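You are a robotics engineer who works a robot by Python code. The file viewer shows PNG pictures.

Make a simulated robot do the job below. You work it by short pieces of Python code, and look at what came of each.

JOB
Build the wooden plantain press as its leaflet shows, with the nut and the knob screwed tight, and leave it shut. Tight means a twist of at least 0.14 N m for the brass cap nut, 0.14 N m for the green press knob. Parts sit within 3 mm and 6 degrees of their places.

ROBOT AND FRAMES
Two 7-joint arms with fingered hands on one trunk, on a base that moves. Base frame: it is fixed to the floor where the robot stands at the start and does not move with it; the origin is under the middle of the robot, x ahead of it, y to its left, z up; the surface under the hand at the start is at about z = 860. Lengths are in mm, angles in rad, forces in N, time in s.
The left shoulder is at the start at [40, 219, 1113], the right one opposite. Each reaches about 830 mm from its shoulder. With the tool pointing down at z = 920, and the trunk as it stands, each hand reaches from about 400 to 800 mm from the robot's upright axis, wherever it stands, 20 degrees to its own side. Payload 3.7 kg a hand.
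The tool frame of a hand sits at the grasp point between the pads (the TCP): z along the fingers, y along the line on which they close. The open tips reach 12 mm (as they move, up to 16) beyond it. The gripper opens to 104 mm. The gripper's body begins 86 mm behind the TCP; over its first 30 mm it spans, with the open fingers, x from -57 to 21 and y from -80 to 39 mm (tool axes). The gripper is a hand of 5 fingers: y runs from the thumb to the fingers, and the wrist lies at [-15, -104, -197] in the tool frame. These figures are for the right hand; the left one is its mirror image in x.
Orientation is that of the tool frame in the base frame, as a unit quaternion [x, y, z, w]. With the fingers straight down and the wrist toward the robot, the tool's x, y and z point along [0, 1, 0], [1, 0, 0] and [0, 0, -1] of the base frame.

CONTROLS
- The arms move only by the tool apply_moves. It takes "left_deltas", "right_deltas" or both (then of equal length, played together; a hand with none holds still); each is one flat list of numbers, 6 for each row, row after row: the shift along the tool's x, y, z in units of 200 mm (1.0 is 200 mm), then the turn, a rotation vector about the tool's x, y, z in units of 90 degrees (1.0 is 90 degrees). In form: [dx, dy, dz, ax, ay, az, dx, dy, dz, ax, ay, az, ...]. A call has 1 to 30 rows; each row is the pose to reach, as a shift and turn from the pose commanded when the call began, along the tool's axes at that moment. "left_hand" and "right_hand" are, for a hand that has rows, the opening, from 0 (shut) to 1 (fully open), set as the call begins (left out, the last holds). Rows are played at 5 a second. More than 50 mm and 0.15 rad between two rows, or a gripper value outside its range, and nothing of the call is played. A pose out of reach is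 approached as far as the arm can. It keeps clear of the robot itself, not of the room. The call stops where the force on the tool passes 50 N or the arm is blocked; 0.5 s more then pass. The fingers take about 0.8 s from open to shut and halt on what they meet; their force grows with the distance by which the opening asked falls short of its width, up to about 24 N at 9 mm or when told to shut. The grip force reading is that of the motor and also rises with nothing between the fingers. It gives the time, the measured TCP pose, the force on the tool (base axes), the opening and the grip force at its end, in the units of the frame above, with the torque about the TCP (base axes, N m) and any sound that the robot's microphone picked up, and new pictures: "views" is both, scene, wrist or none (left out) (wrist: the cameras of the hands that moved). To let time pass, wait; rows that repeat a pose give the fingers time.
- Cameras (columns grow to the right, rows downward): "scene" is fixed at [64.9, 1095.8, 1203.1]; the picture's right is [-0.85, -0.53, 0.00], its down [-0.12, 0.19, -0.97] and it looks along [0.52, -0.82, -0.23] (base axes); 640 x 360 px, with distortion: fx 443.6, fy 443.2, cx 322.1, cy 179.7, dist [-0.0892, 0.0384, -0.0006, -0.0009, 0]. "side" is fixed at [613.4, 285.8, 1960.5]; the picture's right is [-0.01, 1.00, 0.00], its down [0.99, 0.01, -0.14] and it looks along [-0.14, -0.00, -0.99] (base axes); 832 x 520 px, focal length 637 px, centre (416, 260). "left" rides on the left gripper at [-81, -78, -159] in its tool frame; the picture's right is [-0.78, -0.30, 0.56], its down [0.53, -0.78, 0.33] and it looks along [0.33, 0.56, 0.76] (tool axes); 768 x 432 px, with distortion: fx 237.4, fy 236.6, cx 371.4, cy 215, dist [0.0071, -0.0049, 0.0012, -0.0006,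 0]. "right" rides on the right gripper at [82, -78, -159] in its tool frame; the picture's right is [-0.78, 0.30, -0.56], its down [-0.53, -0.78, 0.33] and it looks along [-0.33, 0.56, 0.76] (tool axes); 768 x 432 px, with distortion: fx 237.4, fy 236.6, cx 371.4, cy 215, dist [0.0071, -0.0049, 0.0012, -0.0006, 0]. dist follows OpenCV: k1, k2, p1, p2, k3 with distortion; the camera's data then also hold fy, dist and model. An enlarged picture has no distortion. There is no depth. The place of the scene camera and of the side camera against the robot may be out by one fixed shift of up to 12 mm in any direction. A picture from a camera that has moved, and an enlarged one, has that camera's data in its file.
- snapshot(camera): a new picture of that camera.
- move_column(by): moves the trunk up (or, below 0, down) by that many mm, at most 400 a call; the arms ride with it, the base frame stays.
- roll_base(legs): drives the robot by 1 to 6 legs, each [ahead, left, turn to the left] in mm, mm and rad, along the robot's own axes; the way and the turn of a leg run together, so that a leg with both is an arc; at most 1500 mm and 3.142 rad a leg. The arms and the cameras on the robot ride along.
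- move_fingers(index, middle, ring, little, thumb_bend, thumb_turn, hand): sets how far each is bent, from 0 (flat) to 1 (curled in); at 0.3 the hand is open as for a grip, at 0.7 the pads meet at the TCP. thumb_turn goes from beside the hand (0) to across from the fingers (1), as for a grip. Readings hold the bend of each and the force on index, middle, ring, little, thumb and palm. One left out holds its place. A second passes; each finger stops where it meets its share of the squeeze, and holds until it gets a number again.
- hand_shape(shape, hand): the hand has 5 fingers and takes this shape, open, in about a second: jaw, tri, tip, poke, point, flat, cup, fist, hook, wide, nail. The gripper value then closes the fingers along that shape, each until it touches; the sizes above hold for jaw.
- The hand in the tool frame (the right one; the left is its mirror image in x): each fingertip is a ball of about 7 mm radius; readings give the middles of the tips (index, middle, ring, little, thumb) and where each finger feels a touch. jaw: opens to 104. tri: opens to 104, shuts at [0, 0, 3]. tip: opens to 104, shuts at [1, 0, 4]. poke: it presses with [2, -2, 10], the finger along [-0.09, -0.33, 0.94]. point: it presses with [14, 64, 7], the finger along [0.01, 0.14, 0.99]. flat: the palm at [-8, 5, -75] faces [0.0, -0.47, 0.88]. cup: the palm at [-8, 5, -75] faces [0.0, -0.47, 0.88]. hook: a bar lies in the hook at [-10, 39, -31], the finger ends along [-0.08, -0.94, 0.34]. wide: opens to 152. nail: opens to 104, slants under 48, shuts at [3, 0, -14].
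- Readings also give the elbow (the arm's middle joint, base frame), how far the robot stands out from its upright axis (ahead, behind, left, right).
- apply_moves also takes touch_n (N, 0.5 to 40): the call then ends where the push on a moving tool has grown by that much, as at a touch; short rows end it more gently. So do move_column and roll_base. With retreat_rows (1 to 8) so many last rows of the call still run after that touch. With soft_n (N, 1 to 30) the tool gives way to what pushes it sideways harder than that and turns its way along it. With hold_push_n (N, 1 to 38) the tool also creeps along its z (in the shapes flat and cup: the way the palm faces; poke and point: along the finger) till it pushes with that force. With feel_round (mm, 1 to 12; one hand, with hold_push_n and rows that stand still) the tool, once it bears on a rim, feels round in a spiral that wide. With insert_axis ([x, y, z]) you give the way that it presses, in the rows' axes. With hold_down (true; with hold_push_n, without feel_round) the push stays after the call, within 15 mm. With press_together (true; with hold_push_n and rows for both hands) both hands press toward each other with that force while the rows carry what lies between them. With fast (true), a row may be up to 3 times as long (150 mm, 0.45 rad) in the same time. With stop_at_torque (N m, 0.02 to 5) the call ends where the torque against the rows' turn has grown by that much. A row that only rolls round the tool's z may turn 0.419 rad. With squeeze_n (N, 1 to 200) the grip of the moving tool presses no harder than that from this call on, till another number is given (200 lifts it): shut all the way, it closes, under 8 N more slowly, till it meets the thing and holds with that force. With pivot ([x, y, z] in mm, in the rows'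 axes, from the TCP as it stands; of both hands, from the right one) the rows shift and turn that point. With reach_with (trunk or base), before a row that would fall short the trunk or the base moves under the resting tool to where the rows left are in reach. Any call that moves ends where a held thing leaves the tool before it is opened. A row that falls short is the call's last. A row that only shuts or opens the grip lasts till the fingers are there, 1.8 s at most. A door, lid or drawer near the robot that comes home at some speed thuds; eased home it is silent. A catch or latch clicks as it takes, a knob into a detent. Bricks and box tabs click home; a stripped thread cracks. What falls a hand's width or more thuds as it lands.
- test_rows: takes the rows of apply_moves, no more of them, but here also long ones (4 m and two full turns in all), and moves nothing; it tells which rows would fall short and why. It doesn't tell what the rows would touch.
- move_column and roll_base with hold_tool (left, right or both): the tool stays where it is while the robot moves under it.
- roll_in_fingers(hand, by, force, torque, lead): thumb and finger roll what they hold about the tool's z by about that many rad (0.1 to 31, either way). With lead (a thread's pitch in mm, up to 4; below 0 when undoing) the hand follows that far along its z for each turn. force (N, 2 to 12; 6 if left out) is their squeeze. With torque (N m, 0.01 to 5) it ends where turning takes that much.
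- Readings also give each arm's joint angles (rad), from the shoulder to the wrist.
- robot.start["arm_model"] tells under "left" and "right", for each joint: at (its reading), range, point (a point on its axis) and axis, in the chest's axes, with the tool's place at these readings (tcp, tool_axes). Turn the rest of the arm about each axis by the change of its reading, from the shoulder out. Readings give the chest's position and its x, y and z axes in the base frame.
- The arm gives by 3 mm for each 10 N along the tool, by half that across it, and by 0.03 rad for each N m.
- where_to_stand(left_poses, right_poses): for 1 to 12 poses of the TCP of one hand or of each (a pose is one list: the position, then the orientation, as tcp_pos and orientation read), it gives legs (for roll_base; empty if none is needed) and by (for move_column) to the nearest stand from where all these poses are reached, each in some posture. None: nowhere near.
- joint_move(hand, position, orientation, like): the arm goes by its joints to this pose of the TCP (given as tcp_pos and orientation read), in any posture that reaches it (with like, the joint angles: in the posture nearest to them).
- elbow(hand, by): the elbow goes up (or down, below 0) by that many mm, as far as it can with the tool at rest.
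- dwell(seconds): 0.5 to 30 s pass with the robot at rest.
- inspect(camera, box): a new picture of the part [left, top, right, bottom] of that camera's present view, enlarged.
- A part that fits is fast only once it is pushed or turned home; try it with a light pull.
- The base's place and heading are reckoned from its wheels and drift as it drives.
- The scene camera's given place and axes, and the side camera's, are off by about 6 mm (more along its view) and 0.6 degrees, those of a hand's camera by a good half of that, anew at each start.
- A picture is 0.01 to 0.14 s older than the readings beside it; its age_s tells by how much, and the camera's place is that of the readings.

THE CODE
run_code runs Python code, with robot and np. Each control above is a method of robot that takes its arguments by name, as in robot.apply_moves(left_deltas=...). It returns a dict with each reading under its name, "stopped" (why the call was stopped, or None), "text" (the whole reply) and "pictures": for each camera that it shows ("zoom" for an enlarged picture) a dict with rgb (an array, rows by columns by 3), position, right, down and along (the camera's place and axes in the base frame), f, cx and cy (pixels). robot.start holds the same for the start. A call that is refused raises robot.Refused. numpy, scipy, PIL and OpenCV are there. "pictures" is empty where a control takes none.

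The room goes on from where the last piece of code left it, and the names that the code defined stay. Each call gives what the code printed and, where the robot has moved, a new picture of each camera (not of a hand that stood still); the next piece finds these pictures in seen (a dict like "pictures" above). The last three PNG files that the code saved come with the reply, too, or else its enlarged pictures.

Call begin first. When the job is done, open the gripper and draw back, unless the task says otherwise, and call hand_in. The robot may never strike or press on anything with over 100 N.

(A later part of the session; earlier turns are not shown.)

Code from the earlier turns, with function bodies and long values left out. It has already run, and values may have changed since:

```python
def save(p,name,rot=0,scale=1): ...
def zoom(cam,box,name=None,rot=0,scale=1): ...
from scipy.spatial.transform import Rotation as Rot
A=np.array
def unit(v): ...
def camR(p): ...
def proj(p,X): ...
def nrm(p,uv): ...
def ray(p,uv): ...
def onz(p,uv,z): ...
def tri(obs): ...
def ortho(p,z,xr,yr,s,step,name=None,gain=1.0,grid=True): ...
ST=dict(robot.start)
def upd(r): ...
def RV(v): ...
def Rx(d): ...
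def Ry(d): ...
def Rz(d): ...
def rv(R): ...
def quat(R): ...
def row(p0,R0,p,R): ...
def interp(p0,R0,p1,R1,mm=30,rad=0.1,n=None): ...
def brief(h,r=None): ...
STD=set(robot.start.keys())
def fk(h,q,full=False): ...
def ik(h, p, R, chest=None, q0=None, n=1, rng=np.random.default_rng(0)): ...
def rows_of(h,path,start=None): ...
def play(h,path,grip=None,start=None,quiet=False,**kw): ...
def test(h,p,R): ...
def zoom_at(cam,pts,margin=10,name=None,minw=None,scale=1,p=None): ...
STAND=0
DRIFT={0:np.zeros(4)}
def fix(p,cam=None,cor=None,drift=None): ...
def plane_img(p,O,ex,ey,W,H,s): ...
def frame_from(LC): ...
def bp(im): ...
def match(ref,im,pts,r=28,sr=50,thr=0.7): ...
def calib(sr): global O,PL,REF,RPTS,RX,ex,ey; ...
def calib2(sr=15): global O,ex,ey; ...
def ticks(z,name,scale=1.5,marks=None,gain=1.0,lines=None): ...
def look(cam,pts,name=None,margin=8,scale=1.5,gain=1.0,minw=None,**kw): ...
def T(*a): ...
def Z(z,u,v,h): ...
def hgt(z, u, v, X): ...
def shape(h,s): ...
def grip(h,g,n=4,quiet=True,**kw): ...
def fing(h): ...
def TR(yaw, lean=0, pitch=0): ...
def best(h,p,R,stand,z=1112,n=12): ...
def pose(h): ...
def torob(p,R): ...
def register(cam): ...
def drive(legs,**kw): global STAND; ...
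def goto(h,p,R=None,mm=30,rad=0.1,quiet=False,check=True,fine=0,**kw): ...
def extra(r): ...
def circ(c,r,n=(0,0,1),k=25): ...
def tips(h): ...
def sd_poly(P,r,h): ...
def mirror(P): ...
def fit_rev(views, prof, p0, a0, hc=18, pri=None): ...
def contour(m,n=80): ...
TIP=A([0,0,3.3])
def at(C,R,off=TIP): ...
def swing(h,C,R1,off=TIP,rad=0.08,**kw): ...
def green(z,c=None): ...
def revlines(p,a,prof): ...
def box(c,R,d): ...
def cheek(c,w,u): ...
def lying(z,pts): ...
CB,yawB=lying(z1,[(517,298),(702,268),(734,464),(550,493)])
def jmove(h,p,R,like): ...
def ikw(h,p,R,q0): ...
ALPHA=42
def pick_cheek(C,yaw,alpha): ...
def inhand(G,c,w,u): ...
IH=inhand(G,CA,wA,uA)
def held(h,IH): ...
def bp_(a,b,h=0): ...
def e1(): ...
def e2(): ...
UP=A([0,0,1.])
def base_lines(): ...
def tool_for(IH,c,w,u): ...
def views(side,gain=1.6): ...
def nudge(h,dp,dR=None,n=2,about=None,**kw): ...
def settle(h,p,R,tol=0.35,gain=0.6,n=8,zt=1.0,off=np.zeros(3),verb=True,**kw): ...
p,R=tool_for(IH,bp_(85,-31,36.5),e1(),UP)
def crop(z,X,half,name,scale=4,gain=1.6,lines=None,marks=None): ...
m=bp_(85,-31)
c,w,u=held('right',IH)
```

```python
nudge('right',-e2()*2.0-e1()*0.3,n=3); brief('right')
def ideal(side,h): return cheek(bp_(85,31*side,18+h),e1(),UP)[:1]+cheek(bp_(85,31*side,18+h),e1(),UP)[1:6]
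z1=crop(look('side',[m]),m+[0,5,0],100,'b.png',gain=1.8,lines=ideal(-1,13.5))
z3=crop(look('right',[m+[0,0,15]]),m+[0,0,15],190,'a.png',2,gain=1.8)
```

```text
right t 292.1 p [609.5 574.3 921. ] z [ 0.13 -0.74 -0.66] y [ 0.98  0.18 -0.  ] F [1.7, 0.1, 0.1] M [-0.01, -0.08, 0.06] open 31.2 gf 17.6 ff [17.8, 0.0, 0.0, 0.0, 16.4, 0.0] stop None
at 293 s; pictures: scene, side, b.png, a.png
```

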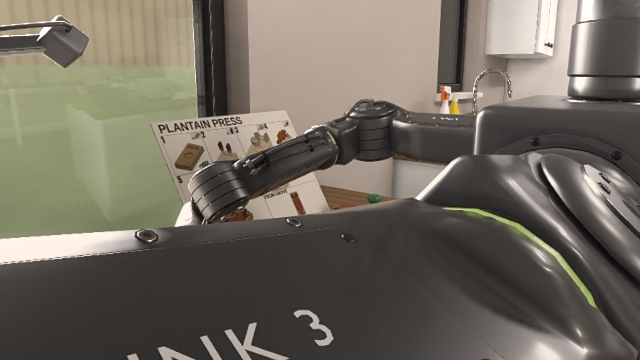

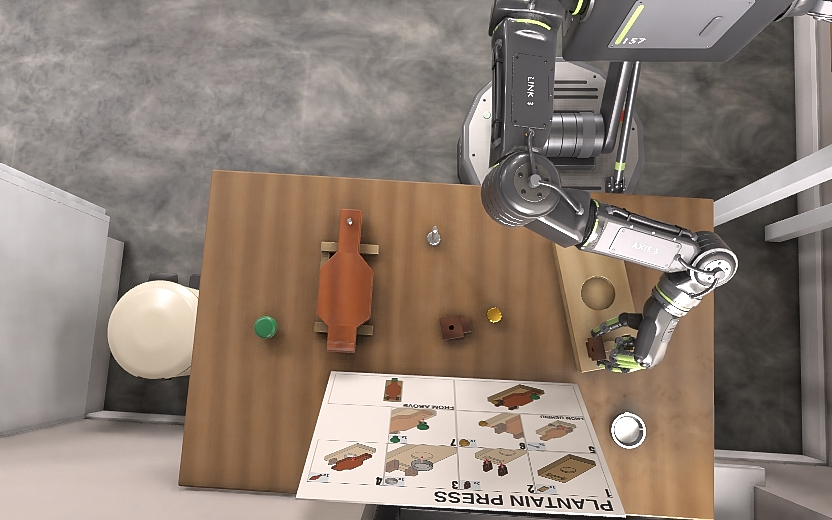

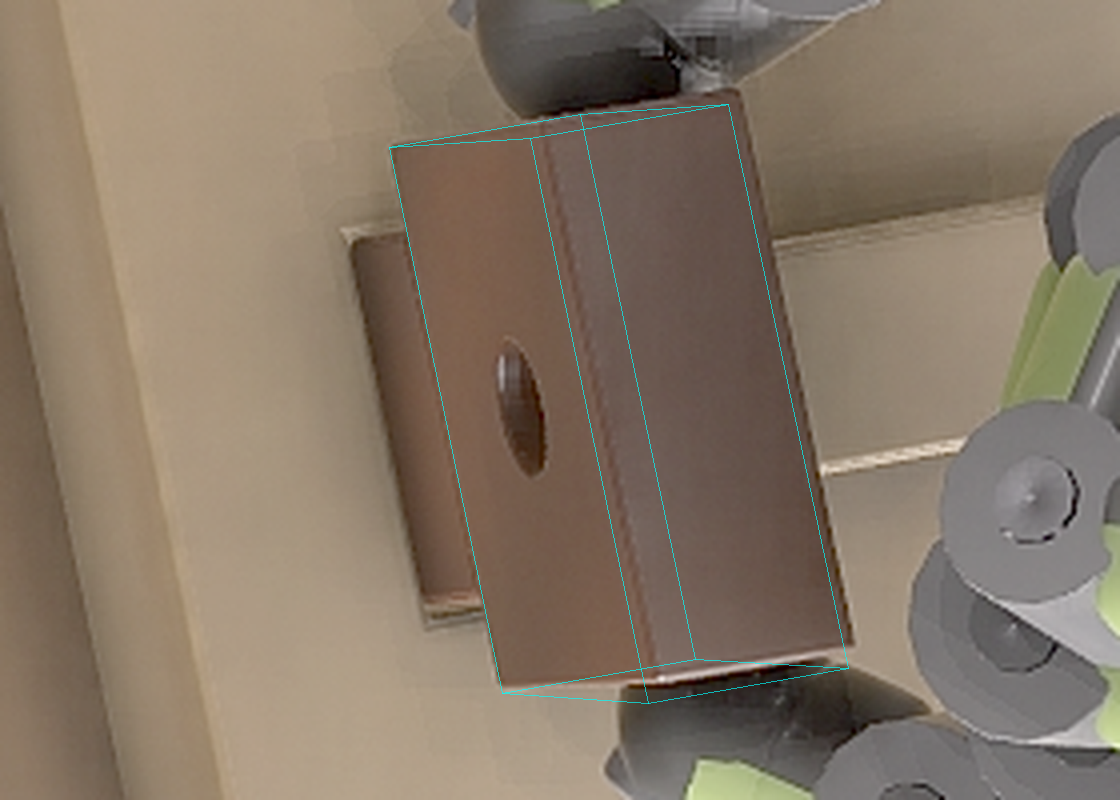

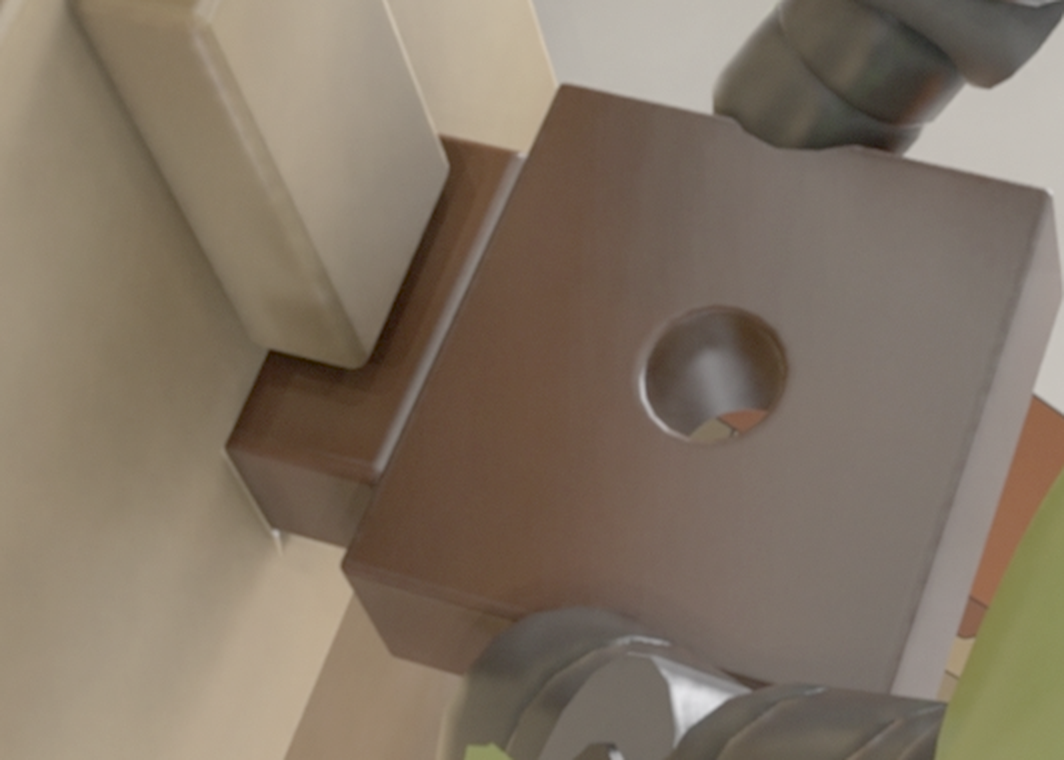

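```python
nudge('right',e1()*0.7-e2()*0.3,n=2)
r=nudge('right',[0,0,-15],n=15,touch_n=7)
c,w,u=held('right',IH); print('centre height over base',c[2]-889.4); brief('right')
z1=crop(look('side',[m]),m+[0,5,0],100,'b.png',gain=1.8,lines=ideal(-1,c[2]-907.4))
z3=crop(look('right',[m+[0,0,15]]),m+[0,0,15],190,'a.png',2,gain=1.8)
```

```text
centre height over base 18.21742144396228
right t 299.2 p [608.9  572.89 909.6 ] z [ 0.13 -0.73 -0.67] y [ 0.98  0.18 -0.  ] F [0.5, 2.0, 6.0] M [0.03, 0.02, -0.03] open 30.7 gf 17.9 ff [18.4, 0.1, 0.0, 0.0, 16.7, 0.0] stop None
at 300 s; pictures: scene, right, side, b.png, a.png
```

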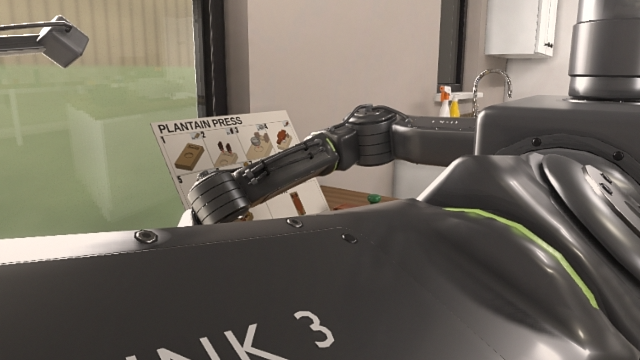

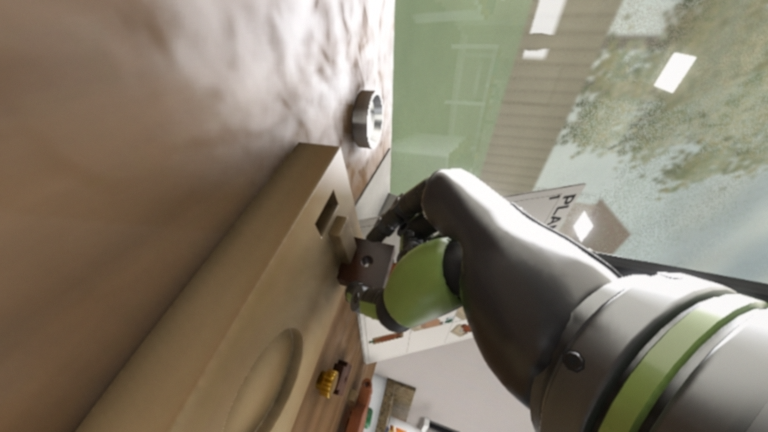

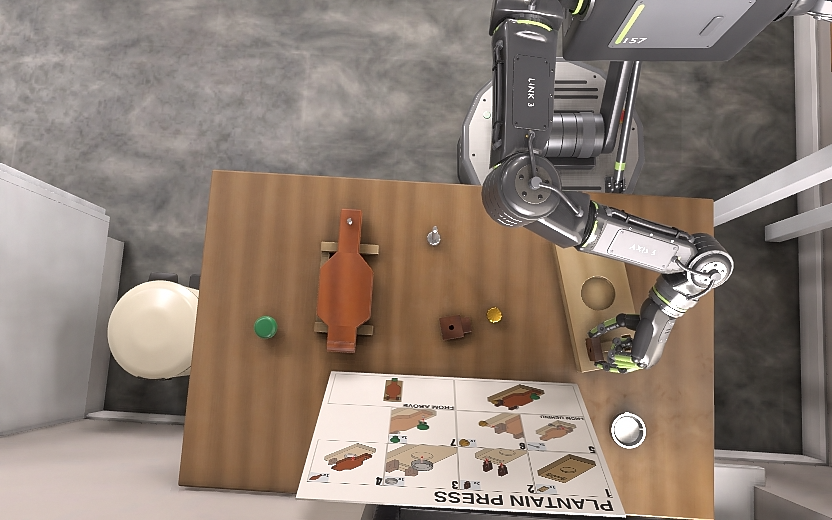

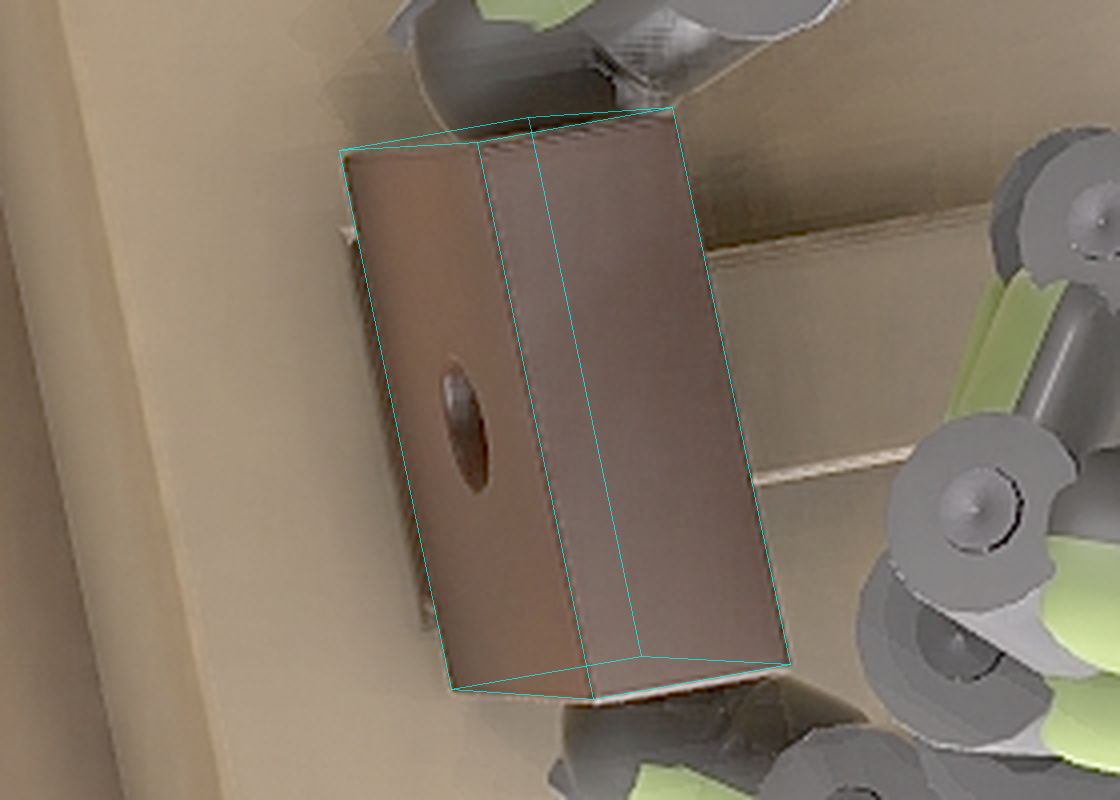

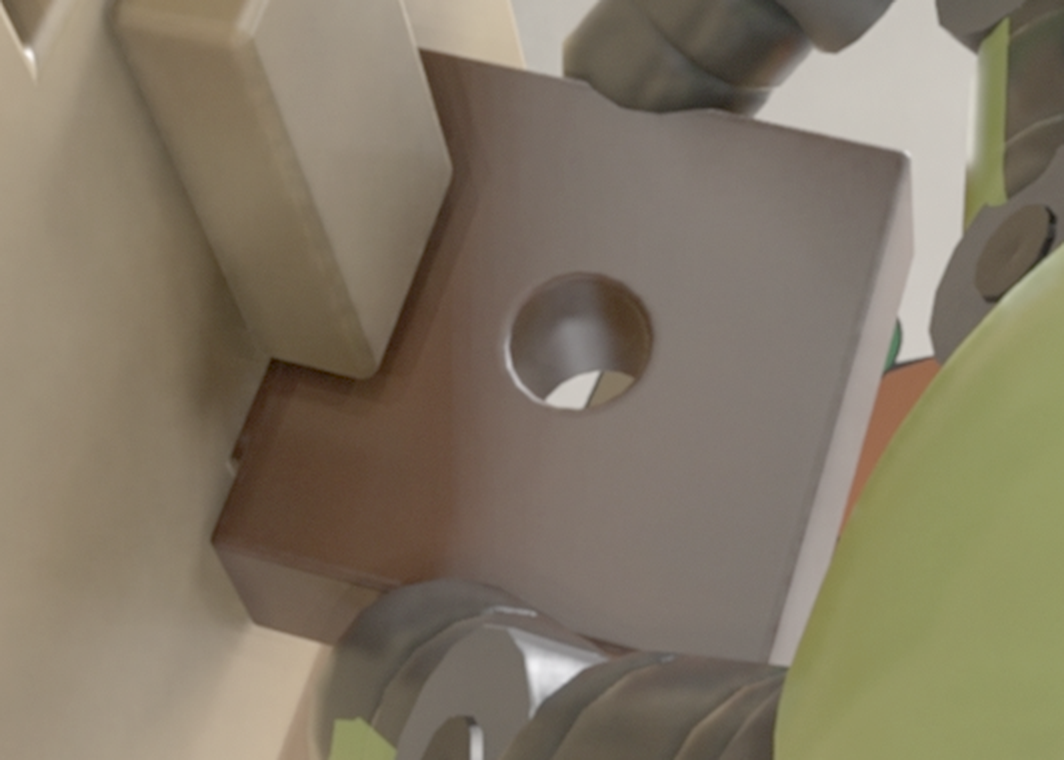

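```python
nudge('right',[0,0,1.0],n=1)
grip('right',0.52,n=5)
nudge('right',[0,0,55],n=6)
goto('right',[570,440,990],TR(10,0),mm=25,rad=0.08)
z1=look('side',[[575,335,873]],None)
RB=TR(yawB,-ALPHA); wB=Rz(yawB)[:,0]; uB=-Rz(yawB)[:,1]
print(test('right',at(CB+[0,0,90],RB),RB))
goto('right',at(CB+[0,0,90],RB),RB,mm=25,rad=0.08)
goto('right',at(CB+[0,0,28],RB),RB,mm=10,touch_n=4)
z3=look('right',[CB,CB+[0,0,30]],'a.png',minw=260,gain=1.5,marks=tips('right'),lines=cheek(CB,wB,uB))
z1=look('side',[CB],'b.png',minw=300,gain=1.5,marks=tips('right'),lines=cheek(CB,wB,uB))
```

```text
right t 310.7 p [570.65 440.31 989.1 ] z [ 0.01  0.01 -1.  ] y [0.98 0.18 0.01] F [-0.1, -0.9, 0.3] M [-0.02, -0.04, -0.03] open 55.7 gf 0.0 ff [0.0, 0.0, 0.1, 0.0, 0.0, 0.1] stop None
   err [ 0.65  0.31 -0.9 ] 0.47 q [1.51, 0.937, -1.29, 1.861, 1.164, -1.316, 0.756] elbow [279.2, 181.0, 1117.5]
every row is in reach
right fingertips at the last pose, as now bent (base frame): [[604.0, 329.0, 955.0], [572.0, 284.0, 988.0], [572.0, 266.0, 984.0], [572.0, 254.0, 981.0], [534.0, 318.0, 956.0]]
right t 314.1 p [572.08 332.21 958.6 ] z [-0.11  0.66 -0.75] y [ 0.99  0.15 -0.  ] F [-0.1, -0.6, 0.6] M [0.04, 0.05, -0.02] open 55.7 gf 0.0 ff [0.1, 0.1, 0.0, 0.0, 0.0, 0.0] stop None
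   err [-1.89 -0.77 -0.35] 0.5 q [1.122, 1.199, -1.042, 1.417, 2.08, -0.979, 0.077] elbow [194.1, 137.0, 1078.9]
right t 317.9 p [575.37 333.93 899.3 ] z [-0.11  0.66 -0.74] y [0.99 0.16 0.  ] F [-0.3, 0.8, -0.5] M [-0.01, 0.0, 0.02] open 55.7 gf 0.0 ff [0.1, 0.1, 0.1, 0.1, 0.0, 0.1] stop None
   err [1.41 0.95 2.35] 0.26 q [0.99, 1.155, -1.049, 1.356, 2.136, -0.885, -0.075] elbow [202.0, 143.7, 1059.9]
at 319 s; pictures: scene, right, side, a.png, b.png
```

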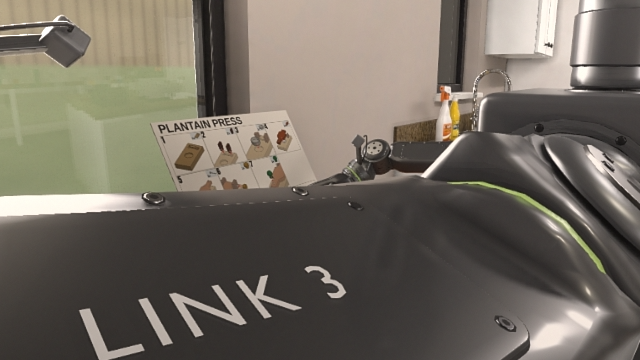

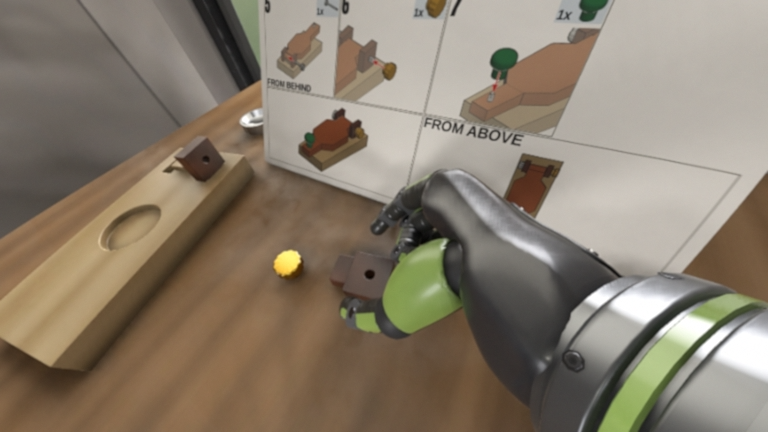

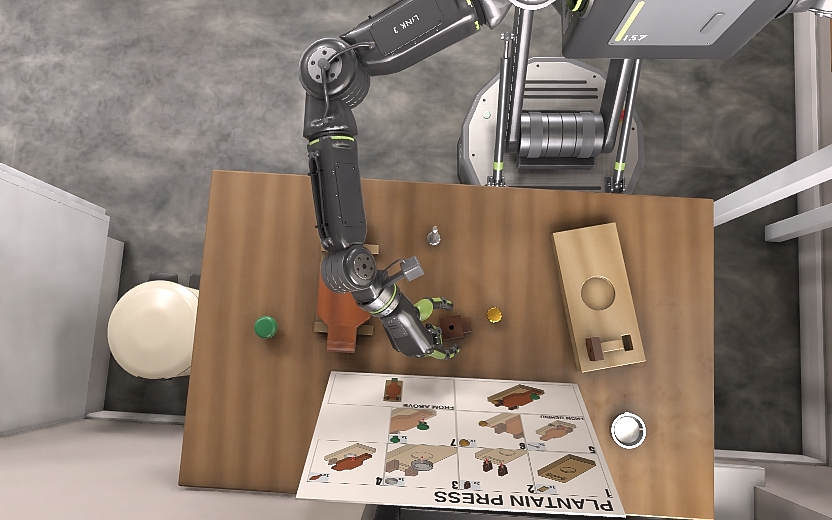

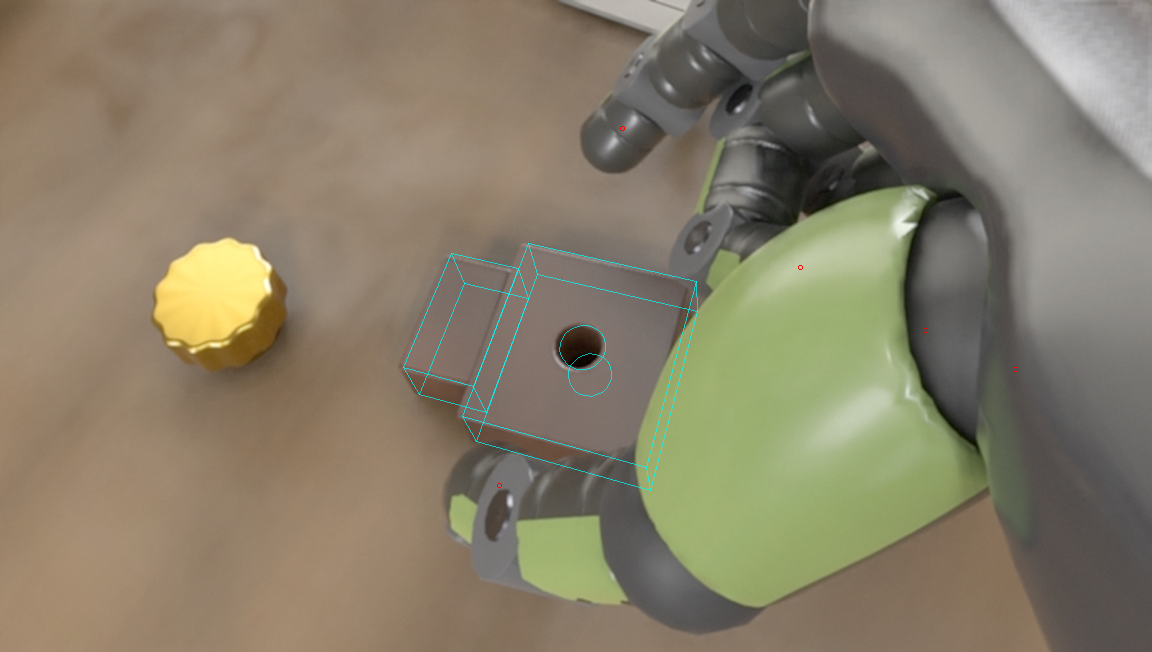

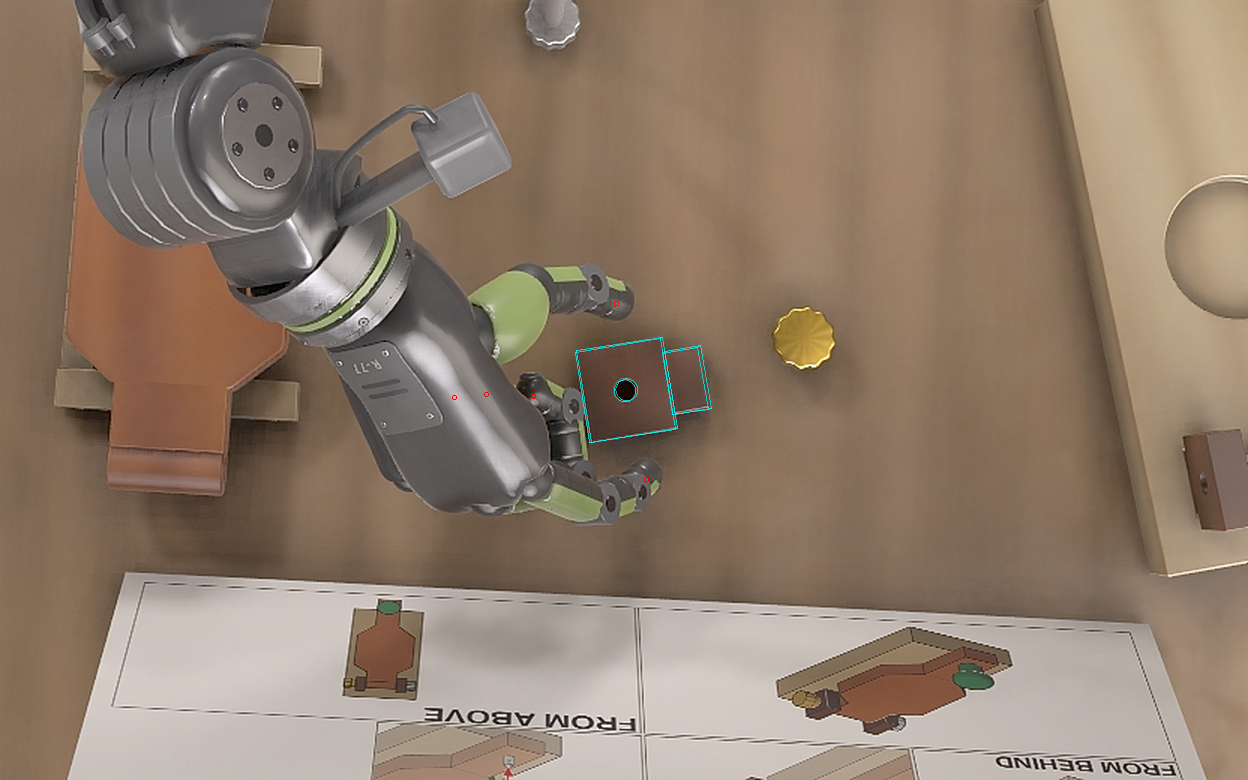

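```python
def rawpose(h):
    d=DRIFT[STAND]; Zr=RV([0,0,d[3]])
    return Zr@A(ST[h+'_tcp_pos'],float)+d[:3], Zr@Rot.from_quat(ST[h+'_orientation']).as_matrix()
EST={}   # in the robot's reckoned frame: p,R,n
def _rd(h): return A(ST[h+'_tcp_pos'],float),Rot.from_quat(ST[h+'_orientation']).as_matrix()
def reset(h=None):
    for k in([h] if h else['left','right']): EST[k]=(*_rd(k),1)
reset()
def pose(h):
    d=DRIFT[STAND]; Zr=RV([0,0,d[3]]); return Zr@EST[h][0]+d[:3],Zr@EST[h][1]
def fuse(h,rows):
    p,R,n=EST[h]; l=A(rows[-6:]); p=p+R@l[:3]*200; R=R@RV(l[3:]*np.pi/2)
    if np.linalg.norm(l[:3])>0.3 or np.linalg.norm(l[3:])>0.15: n=min(n,2)
    pr,Rr=_rd(h)
    if np.linalg.norm(pr-p)>4.5 or np.linalg.norm(rv(Rr@R.T))>0.03: reset(h); return
    g=1/min(n+1,5); EST[h]=(p+(pr-p)*g,RV(rv(Rr@R.T)*g)@R,n+1)
def play(h,path,grip=None,start=None,quiet=False,**kw):
    rows=rows_of(h,path,start); a={h+'_deltas':rows}
    if grip is not None: a[h+'_hand']=float(grip)
    r=upd(robot.apply_moves(**a,**kw))
    if r['stopped'] or 'hold_push_n' in kw or 'soft_n' in kw or 'out of reach' in r['text']: reset(h)
    else: fuse(h,rows)
    if not quiet or r['stopped']: brief(h)
    extra(r,quiet and not r['stopped'])
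    return r
def extra(r,quiet=False):
    out=[l for l in r['text'].split('\n') if l.split(':')[0] not in STD and 'joints allow' not in l and l!=r['stopped'] and not(quiet and('_touch' in l or 'mean force' in l))]
    if out: print('   >>',' | '.join(out))
def brief(h,r=None):
    p,R=pose(h)
    print(h,'t',ST['time'],'p',p,'z',R[:,2],'y',R[:,1],'F',ST[h+'_contact_force'],'M',ST[h+'_moment'],'open',ST[h+'_opening'],'gf',ST[h+'_finger_force'],'ff',ST[h+'_finger forces'],'STOP '+ST['stopped'][:90] if ST['stopped'] else '')
_drive=drive
def drive(legs,**kw): _drive(legs,**kw); reset()
def jmove(h,p,R,like):
    pr,Rr=torob(p,R); r=upd(robot.joint_move(hand=h,position=pr.tolist(),orientation=quat(Rr),like=[float(x) for x in like])); EST[h]=(pr,Rr,2); fuse(h,[0]*6); brief(h); extra(r); print('   q',ST[h+'_joint angles'],'elbow',ST[h+'_elbow'])
def pick_cheek(C,yaw,alpha):
    R=TR(yaw,-alpha); w=Rz(yaw)[:,0]; u=-Rz(yaw)[:,1]
    C=C+w*0.7+u*0.5
    goto('right',at(C+[0,0,18],R),R,mm=6,quiet=True)
    goto('right',at(C+[0,0,10],R),R,mm=4,quiet=True)
    r=goto('right',at(C+[0,0,-4],R),R,mm=1.2,touch_n=3)
    p,R1=pose('right'); print('touch at',p+R1@TIP-C)
    grip('right',0,n=6,squeeze_n=18,quiet=False); fing('right')
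    p,R1=pose('right'); G=(p,R1); goto('right',p+[0,0,30],R,mm=6)
    return G
G=pick_cheek(CB,yawB,ALPHA)
IH=inhand(G,CB,wB,uB); print(IH)
c,w,u=held('right',IH)
z3=look('right',[c],'a.png',minw=200,gain=1.5,lines=cheek(c,w,u))
z1=look('side',[c],'c.png',gain=1.5,lines=cheek(c,w,u))
```

```text
right t 325.7 p [574.88 332.02 871.3 ] z [-0.11  0.66 -0.74] y [ 0.99  0.16 -0.01] F [0.6, 0.5, 0.3] M [-0.02, 0.0, -0.02] open 54.2 gf 0.0 ff [0.1, 0.0, 0.1, 0.1, 0.8, 0.0] STOP stopped in row 8 (right hand): the force on the tool changed by as much as was asked; the 
   >> right_touch: [-, -, -, -, [-5.0, -38.8, 11.5]]
touch at [ 0.13 -0.57  2.35]
right t 328.1 p [574.88 332.02 871.3 ] z [-0.11  0.66 -0.74] y [ 0.99  0.16 -0.01] F [0.1, -0.9, -0.2] M [-0.01, -0.06, 0.0] open 31.9 gf 7.7 ff [7.5, 0.0, 0.1, 0.1, 7.4, 0.0] 
   >> left_mean force: [-0.02, -0.05, 0.06] | right_mean force: [0.03, 0.15, 0.79] | right_touch: [[-0.3, 18.2, 4.0], -, -, -, [0.4, -21.5, 2.9]]
tip 31.9 [0.58, 1.0, 1.0, 1.0, 0.56, 1.0] [[0.0, 21.9, 4.4], [-8.2, -2.7, -57.3], [-25.1, -6.6, -64.7], [-35.9, -6.9, -70.0], [0.2, -25.7, 3.1]]
right t 329.8 p [574.88 331.97 901.65] z [-0.11  0.66 -0.74] y [0.99 0.16 0.  ] F [0.2, -1.1, -0.5] M [-0.02, 0.01, -0.01] open 31.8 gf 8.0 ff [7.2, 0.1, 0.0, 0.0, 7.1, 0.1] 
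   err [ 0.   -0.05  0.35] 0.14 q [0.984, 1.162, -1.03, 1.368, 2.119, -0.892, -0.059] elbow [193.9, 144.6, 1056.5]
(array([-0.77, -0.72,  5.78]), array([ 0.  ,  1.  , -0.01]), array([-0.74, -0.  , -0.67]))
at 331 s; pictures: scene, right, side, a.png, c.png
```

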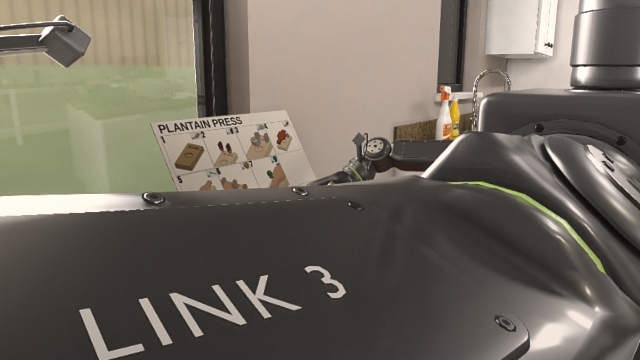

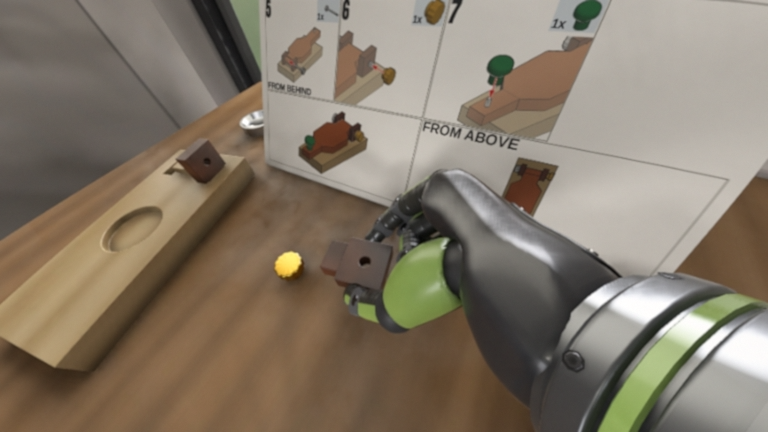

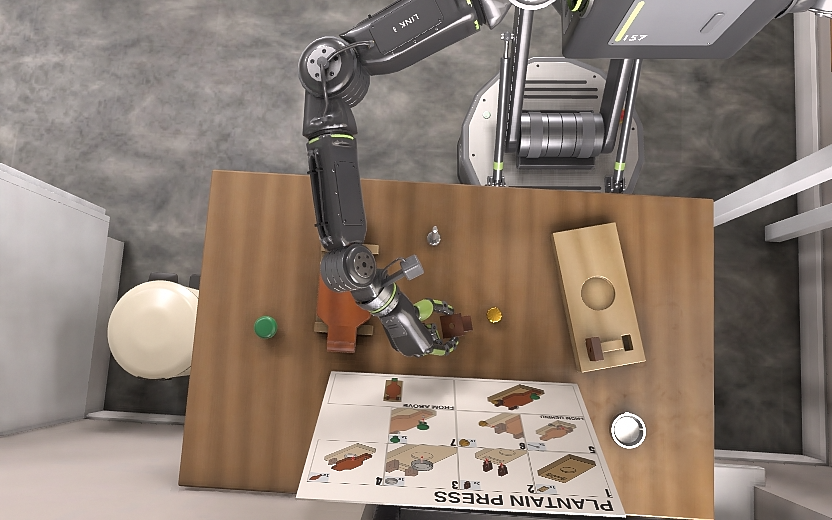

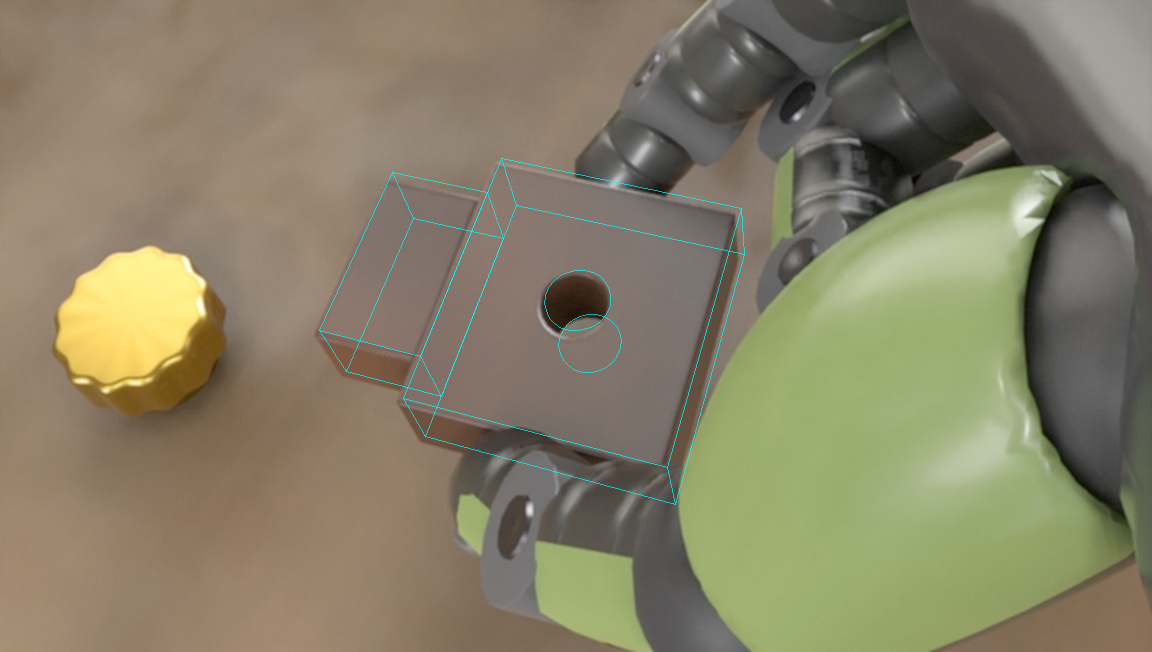

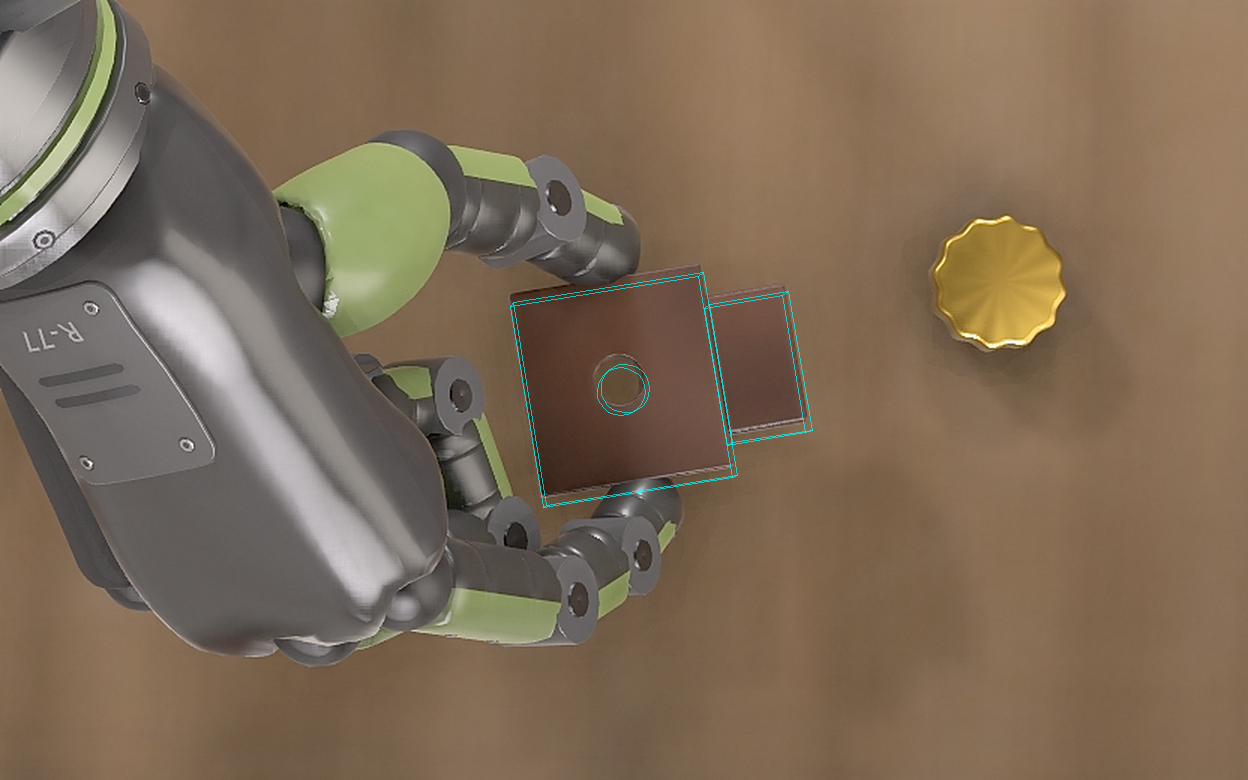

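```python
grip('right',0,n=4,squeeze_n=16,quiet=False)
IH=(IH[0]+[0,-1.4,0],IH[1],IH[2])
nudge('right',[0,0,60],n=4)
goto('right',[560,460,1005],TR(10,0),mm=25,rad=0.08)
p,R=tool_for(IH,bp_(85,31,85),e1(),UP); print(test('right',p,R))
goto('right',p,R,mm=20,rad=0.07)
p,R=tool_for(IH,bp_(85,31,45),e1(),UP)
goto('right',p,R,mm=6,touch_n=4)
goto('right',p,R,quiet=True); 
z3,z1=views(1)
```

```text
right t 334.1 p [574.88 331.97 901.65] z [-0.11  0.66 -0.74] y [0.99 0.16 0.  ] F [-0.8, 0.2, -0.5] M [0.01, 0.01, 0.0] open 32.5 gf 7.9 ff [7.2, 0.0, 0.0, 0.1, 7.2, 0.1] 
   >> left_mean force: [0.2, -0.25, -0.08] | right_mean force: [-0.01, -0.03, -0.12] | right_touch: [[-0.3, 17.0, 3.8], -, -, -, [0.6, -21.2, 3.5]]
right t 338.7 p [ 560.12  459.98 1004.8 ] z [ 0. -0. -1.] y [0.98 0.17 0.  ] F [0.8, -0.1, -0.1] M [-0.02, 0.0, 0.04] open 33.7 gf 6.8 ff [6.5, 0.0, 0.0, 0.0, 6.5, 0.0] 
   err [ 0.12 -0.02 -0.2 ] 0.06 q [1.513, 0.894, -1.248, 1.899, 1.154, -1.395, 0.81] elbow [286.1, 190.7, 1123.2]
every row is in reach
right fingertips at the last pose, as now bent (base frame): [[619.0, 626.0, 976.0], [589.0, 663.0, 1024.0], [587.0, 655.0, 1040.0], [588.0, 652.0, 1053.0], [572.0, 619.0, 976.0]]
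right t 342.0 p [599.17 635.47 978.13] z [ 0.13 -0.73 -0.67] y [0.99 0.17 0.  ] F [0.1, -0.9, -0.4] M [-0.02, 0.0, -0.02] open 32.8 gf 7.3 ff [6.5, 0.0, 0.1, 0.1, 6.5, 0.0] 
   err [-0.74  0.39  0.43] 0.15 q [1.669, -0.045, -1.707, 1.333, 0.757, -1.838, 0.824] elbow [390.0, 459.0, 1155.8]
right t 344.9 p [599.98 635.25 937.75] z [ 0.12 -0.73 -0.67] y [ 0.99  0.17 -0.  ] F [1.3, -0.1, -0.5] M [0.0, -0.01, -0.03] open 32.8 gf 7.1 ff [6.5, 0.1, 0.0, 0.1, 6.5, 0.0] 
   err [0.07 0.17 0.05] 0.08 q [1.569, -0.047, -1.707, 1.318, 0.667, -1.826, 0.838] elbow [390.0, 459.0, 1118.4]
at 347 s; pictures: scene, right, side, a.png, b.png
```

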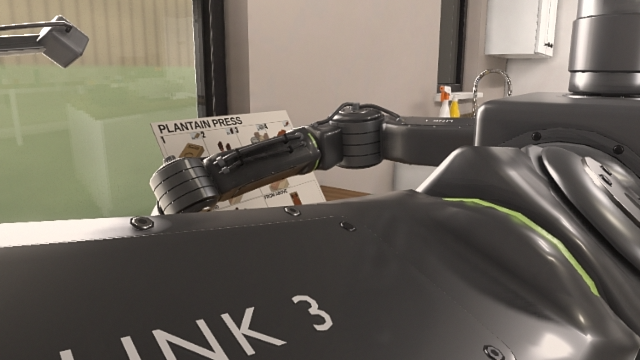

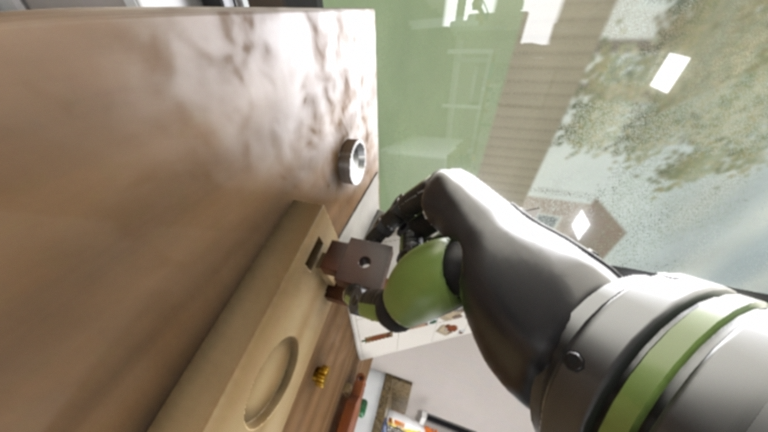

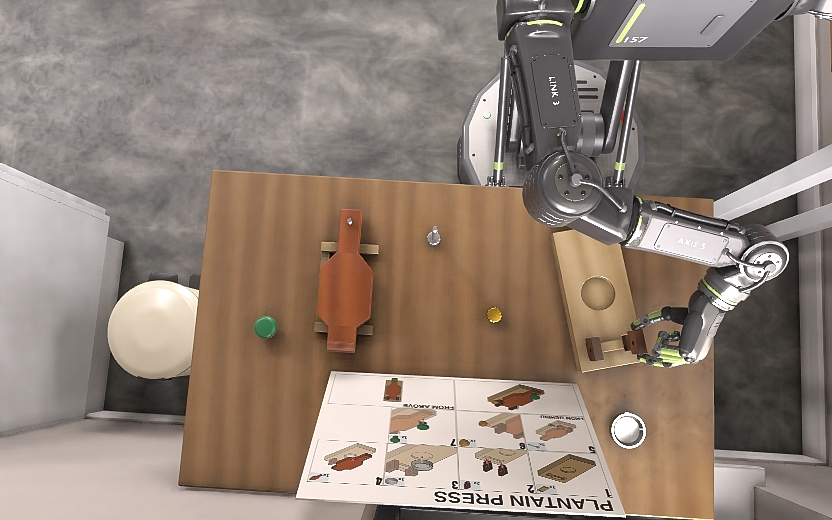

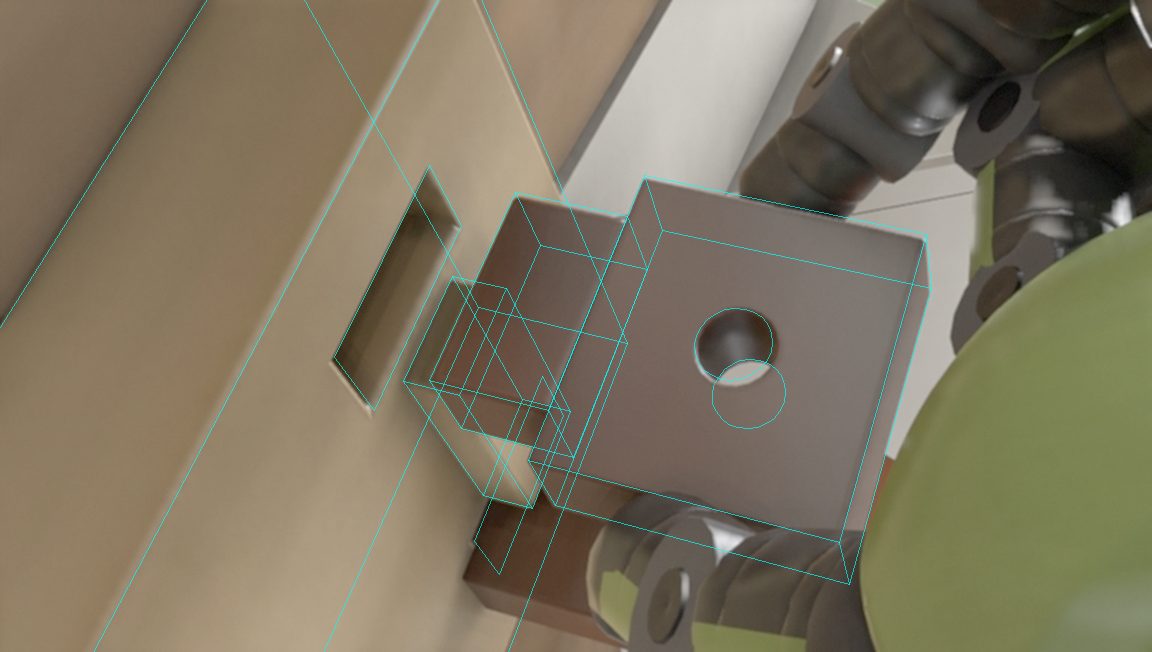

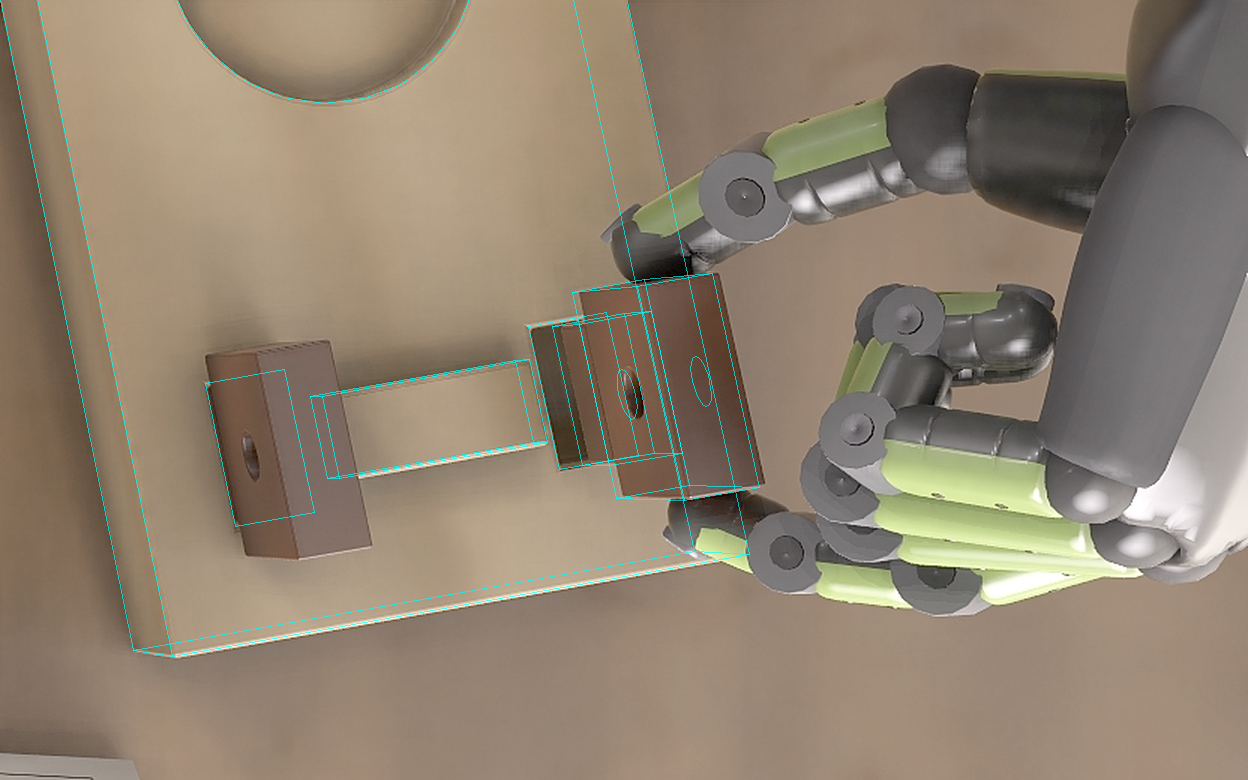

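```python
nudge('right',-e2()*1.1+[0,0,-9.8],n=6,touch_n=3)
m=bp_(85,31); c,w,u=held('right',IH); print('centre height over base',c[2]-889.4)
z1=crop(look('side',[m]),m+[0,5,0],100,'b.png',gain=1.8,lines=ideal(1,c[2]-907.4))
z3=crop(look('right',[m]),m,150,'a.png',2.6,gain=1.8)
```

```text
centre height over base 35.2782284639311
at 352 s; pictures: scene, right, side, b.png, a.png
```

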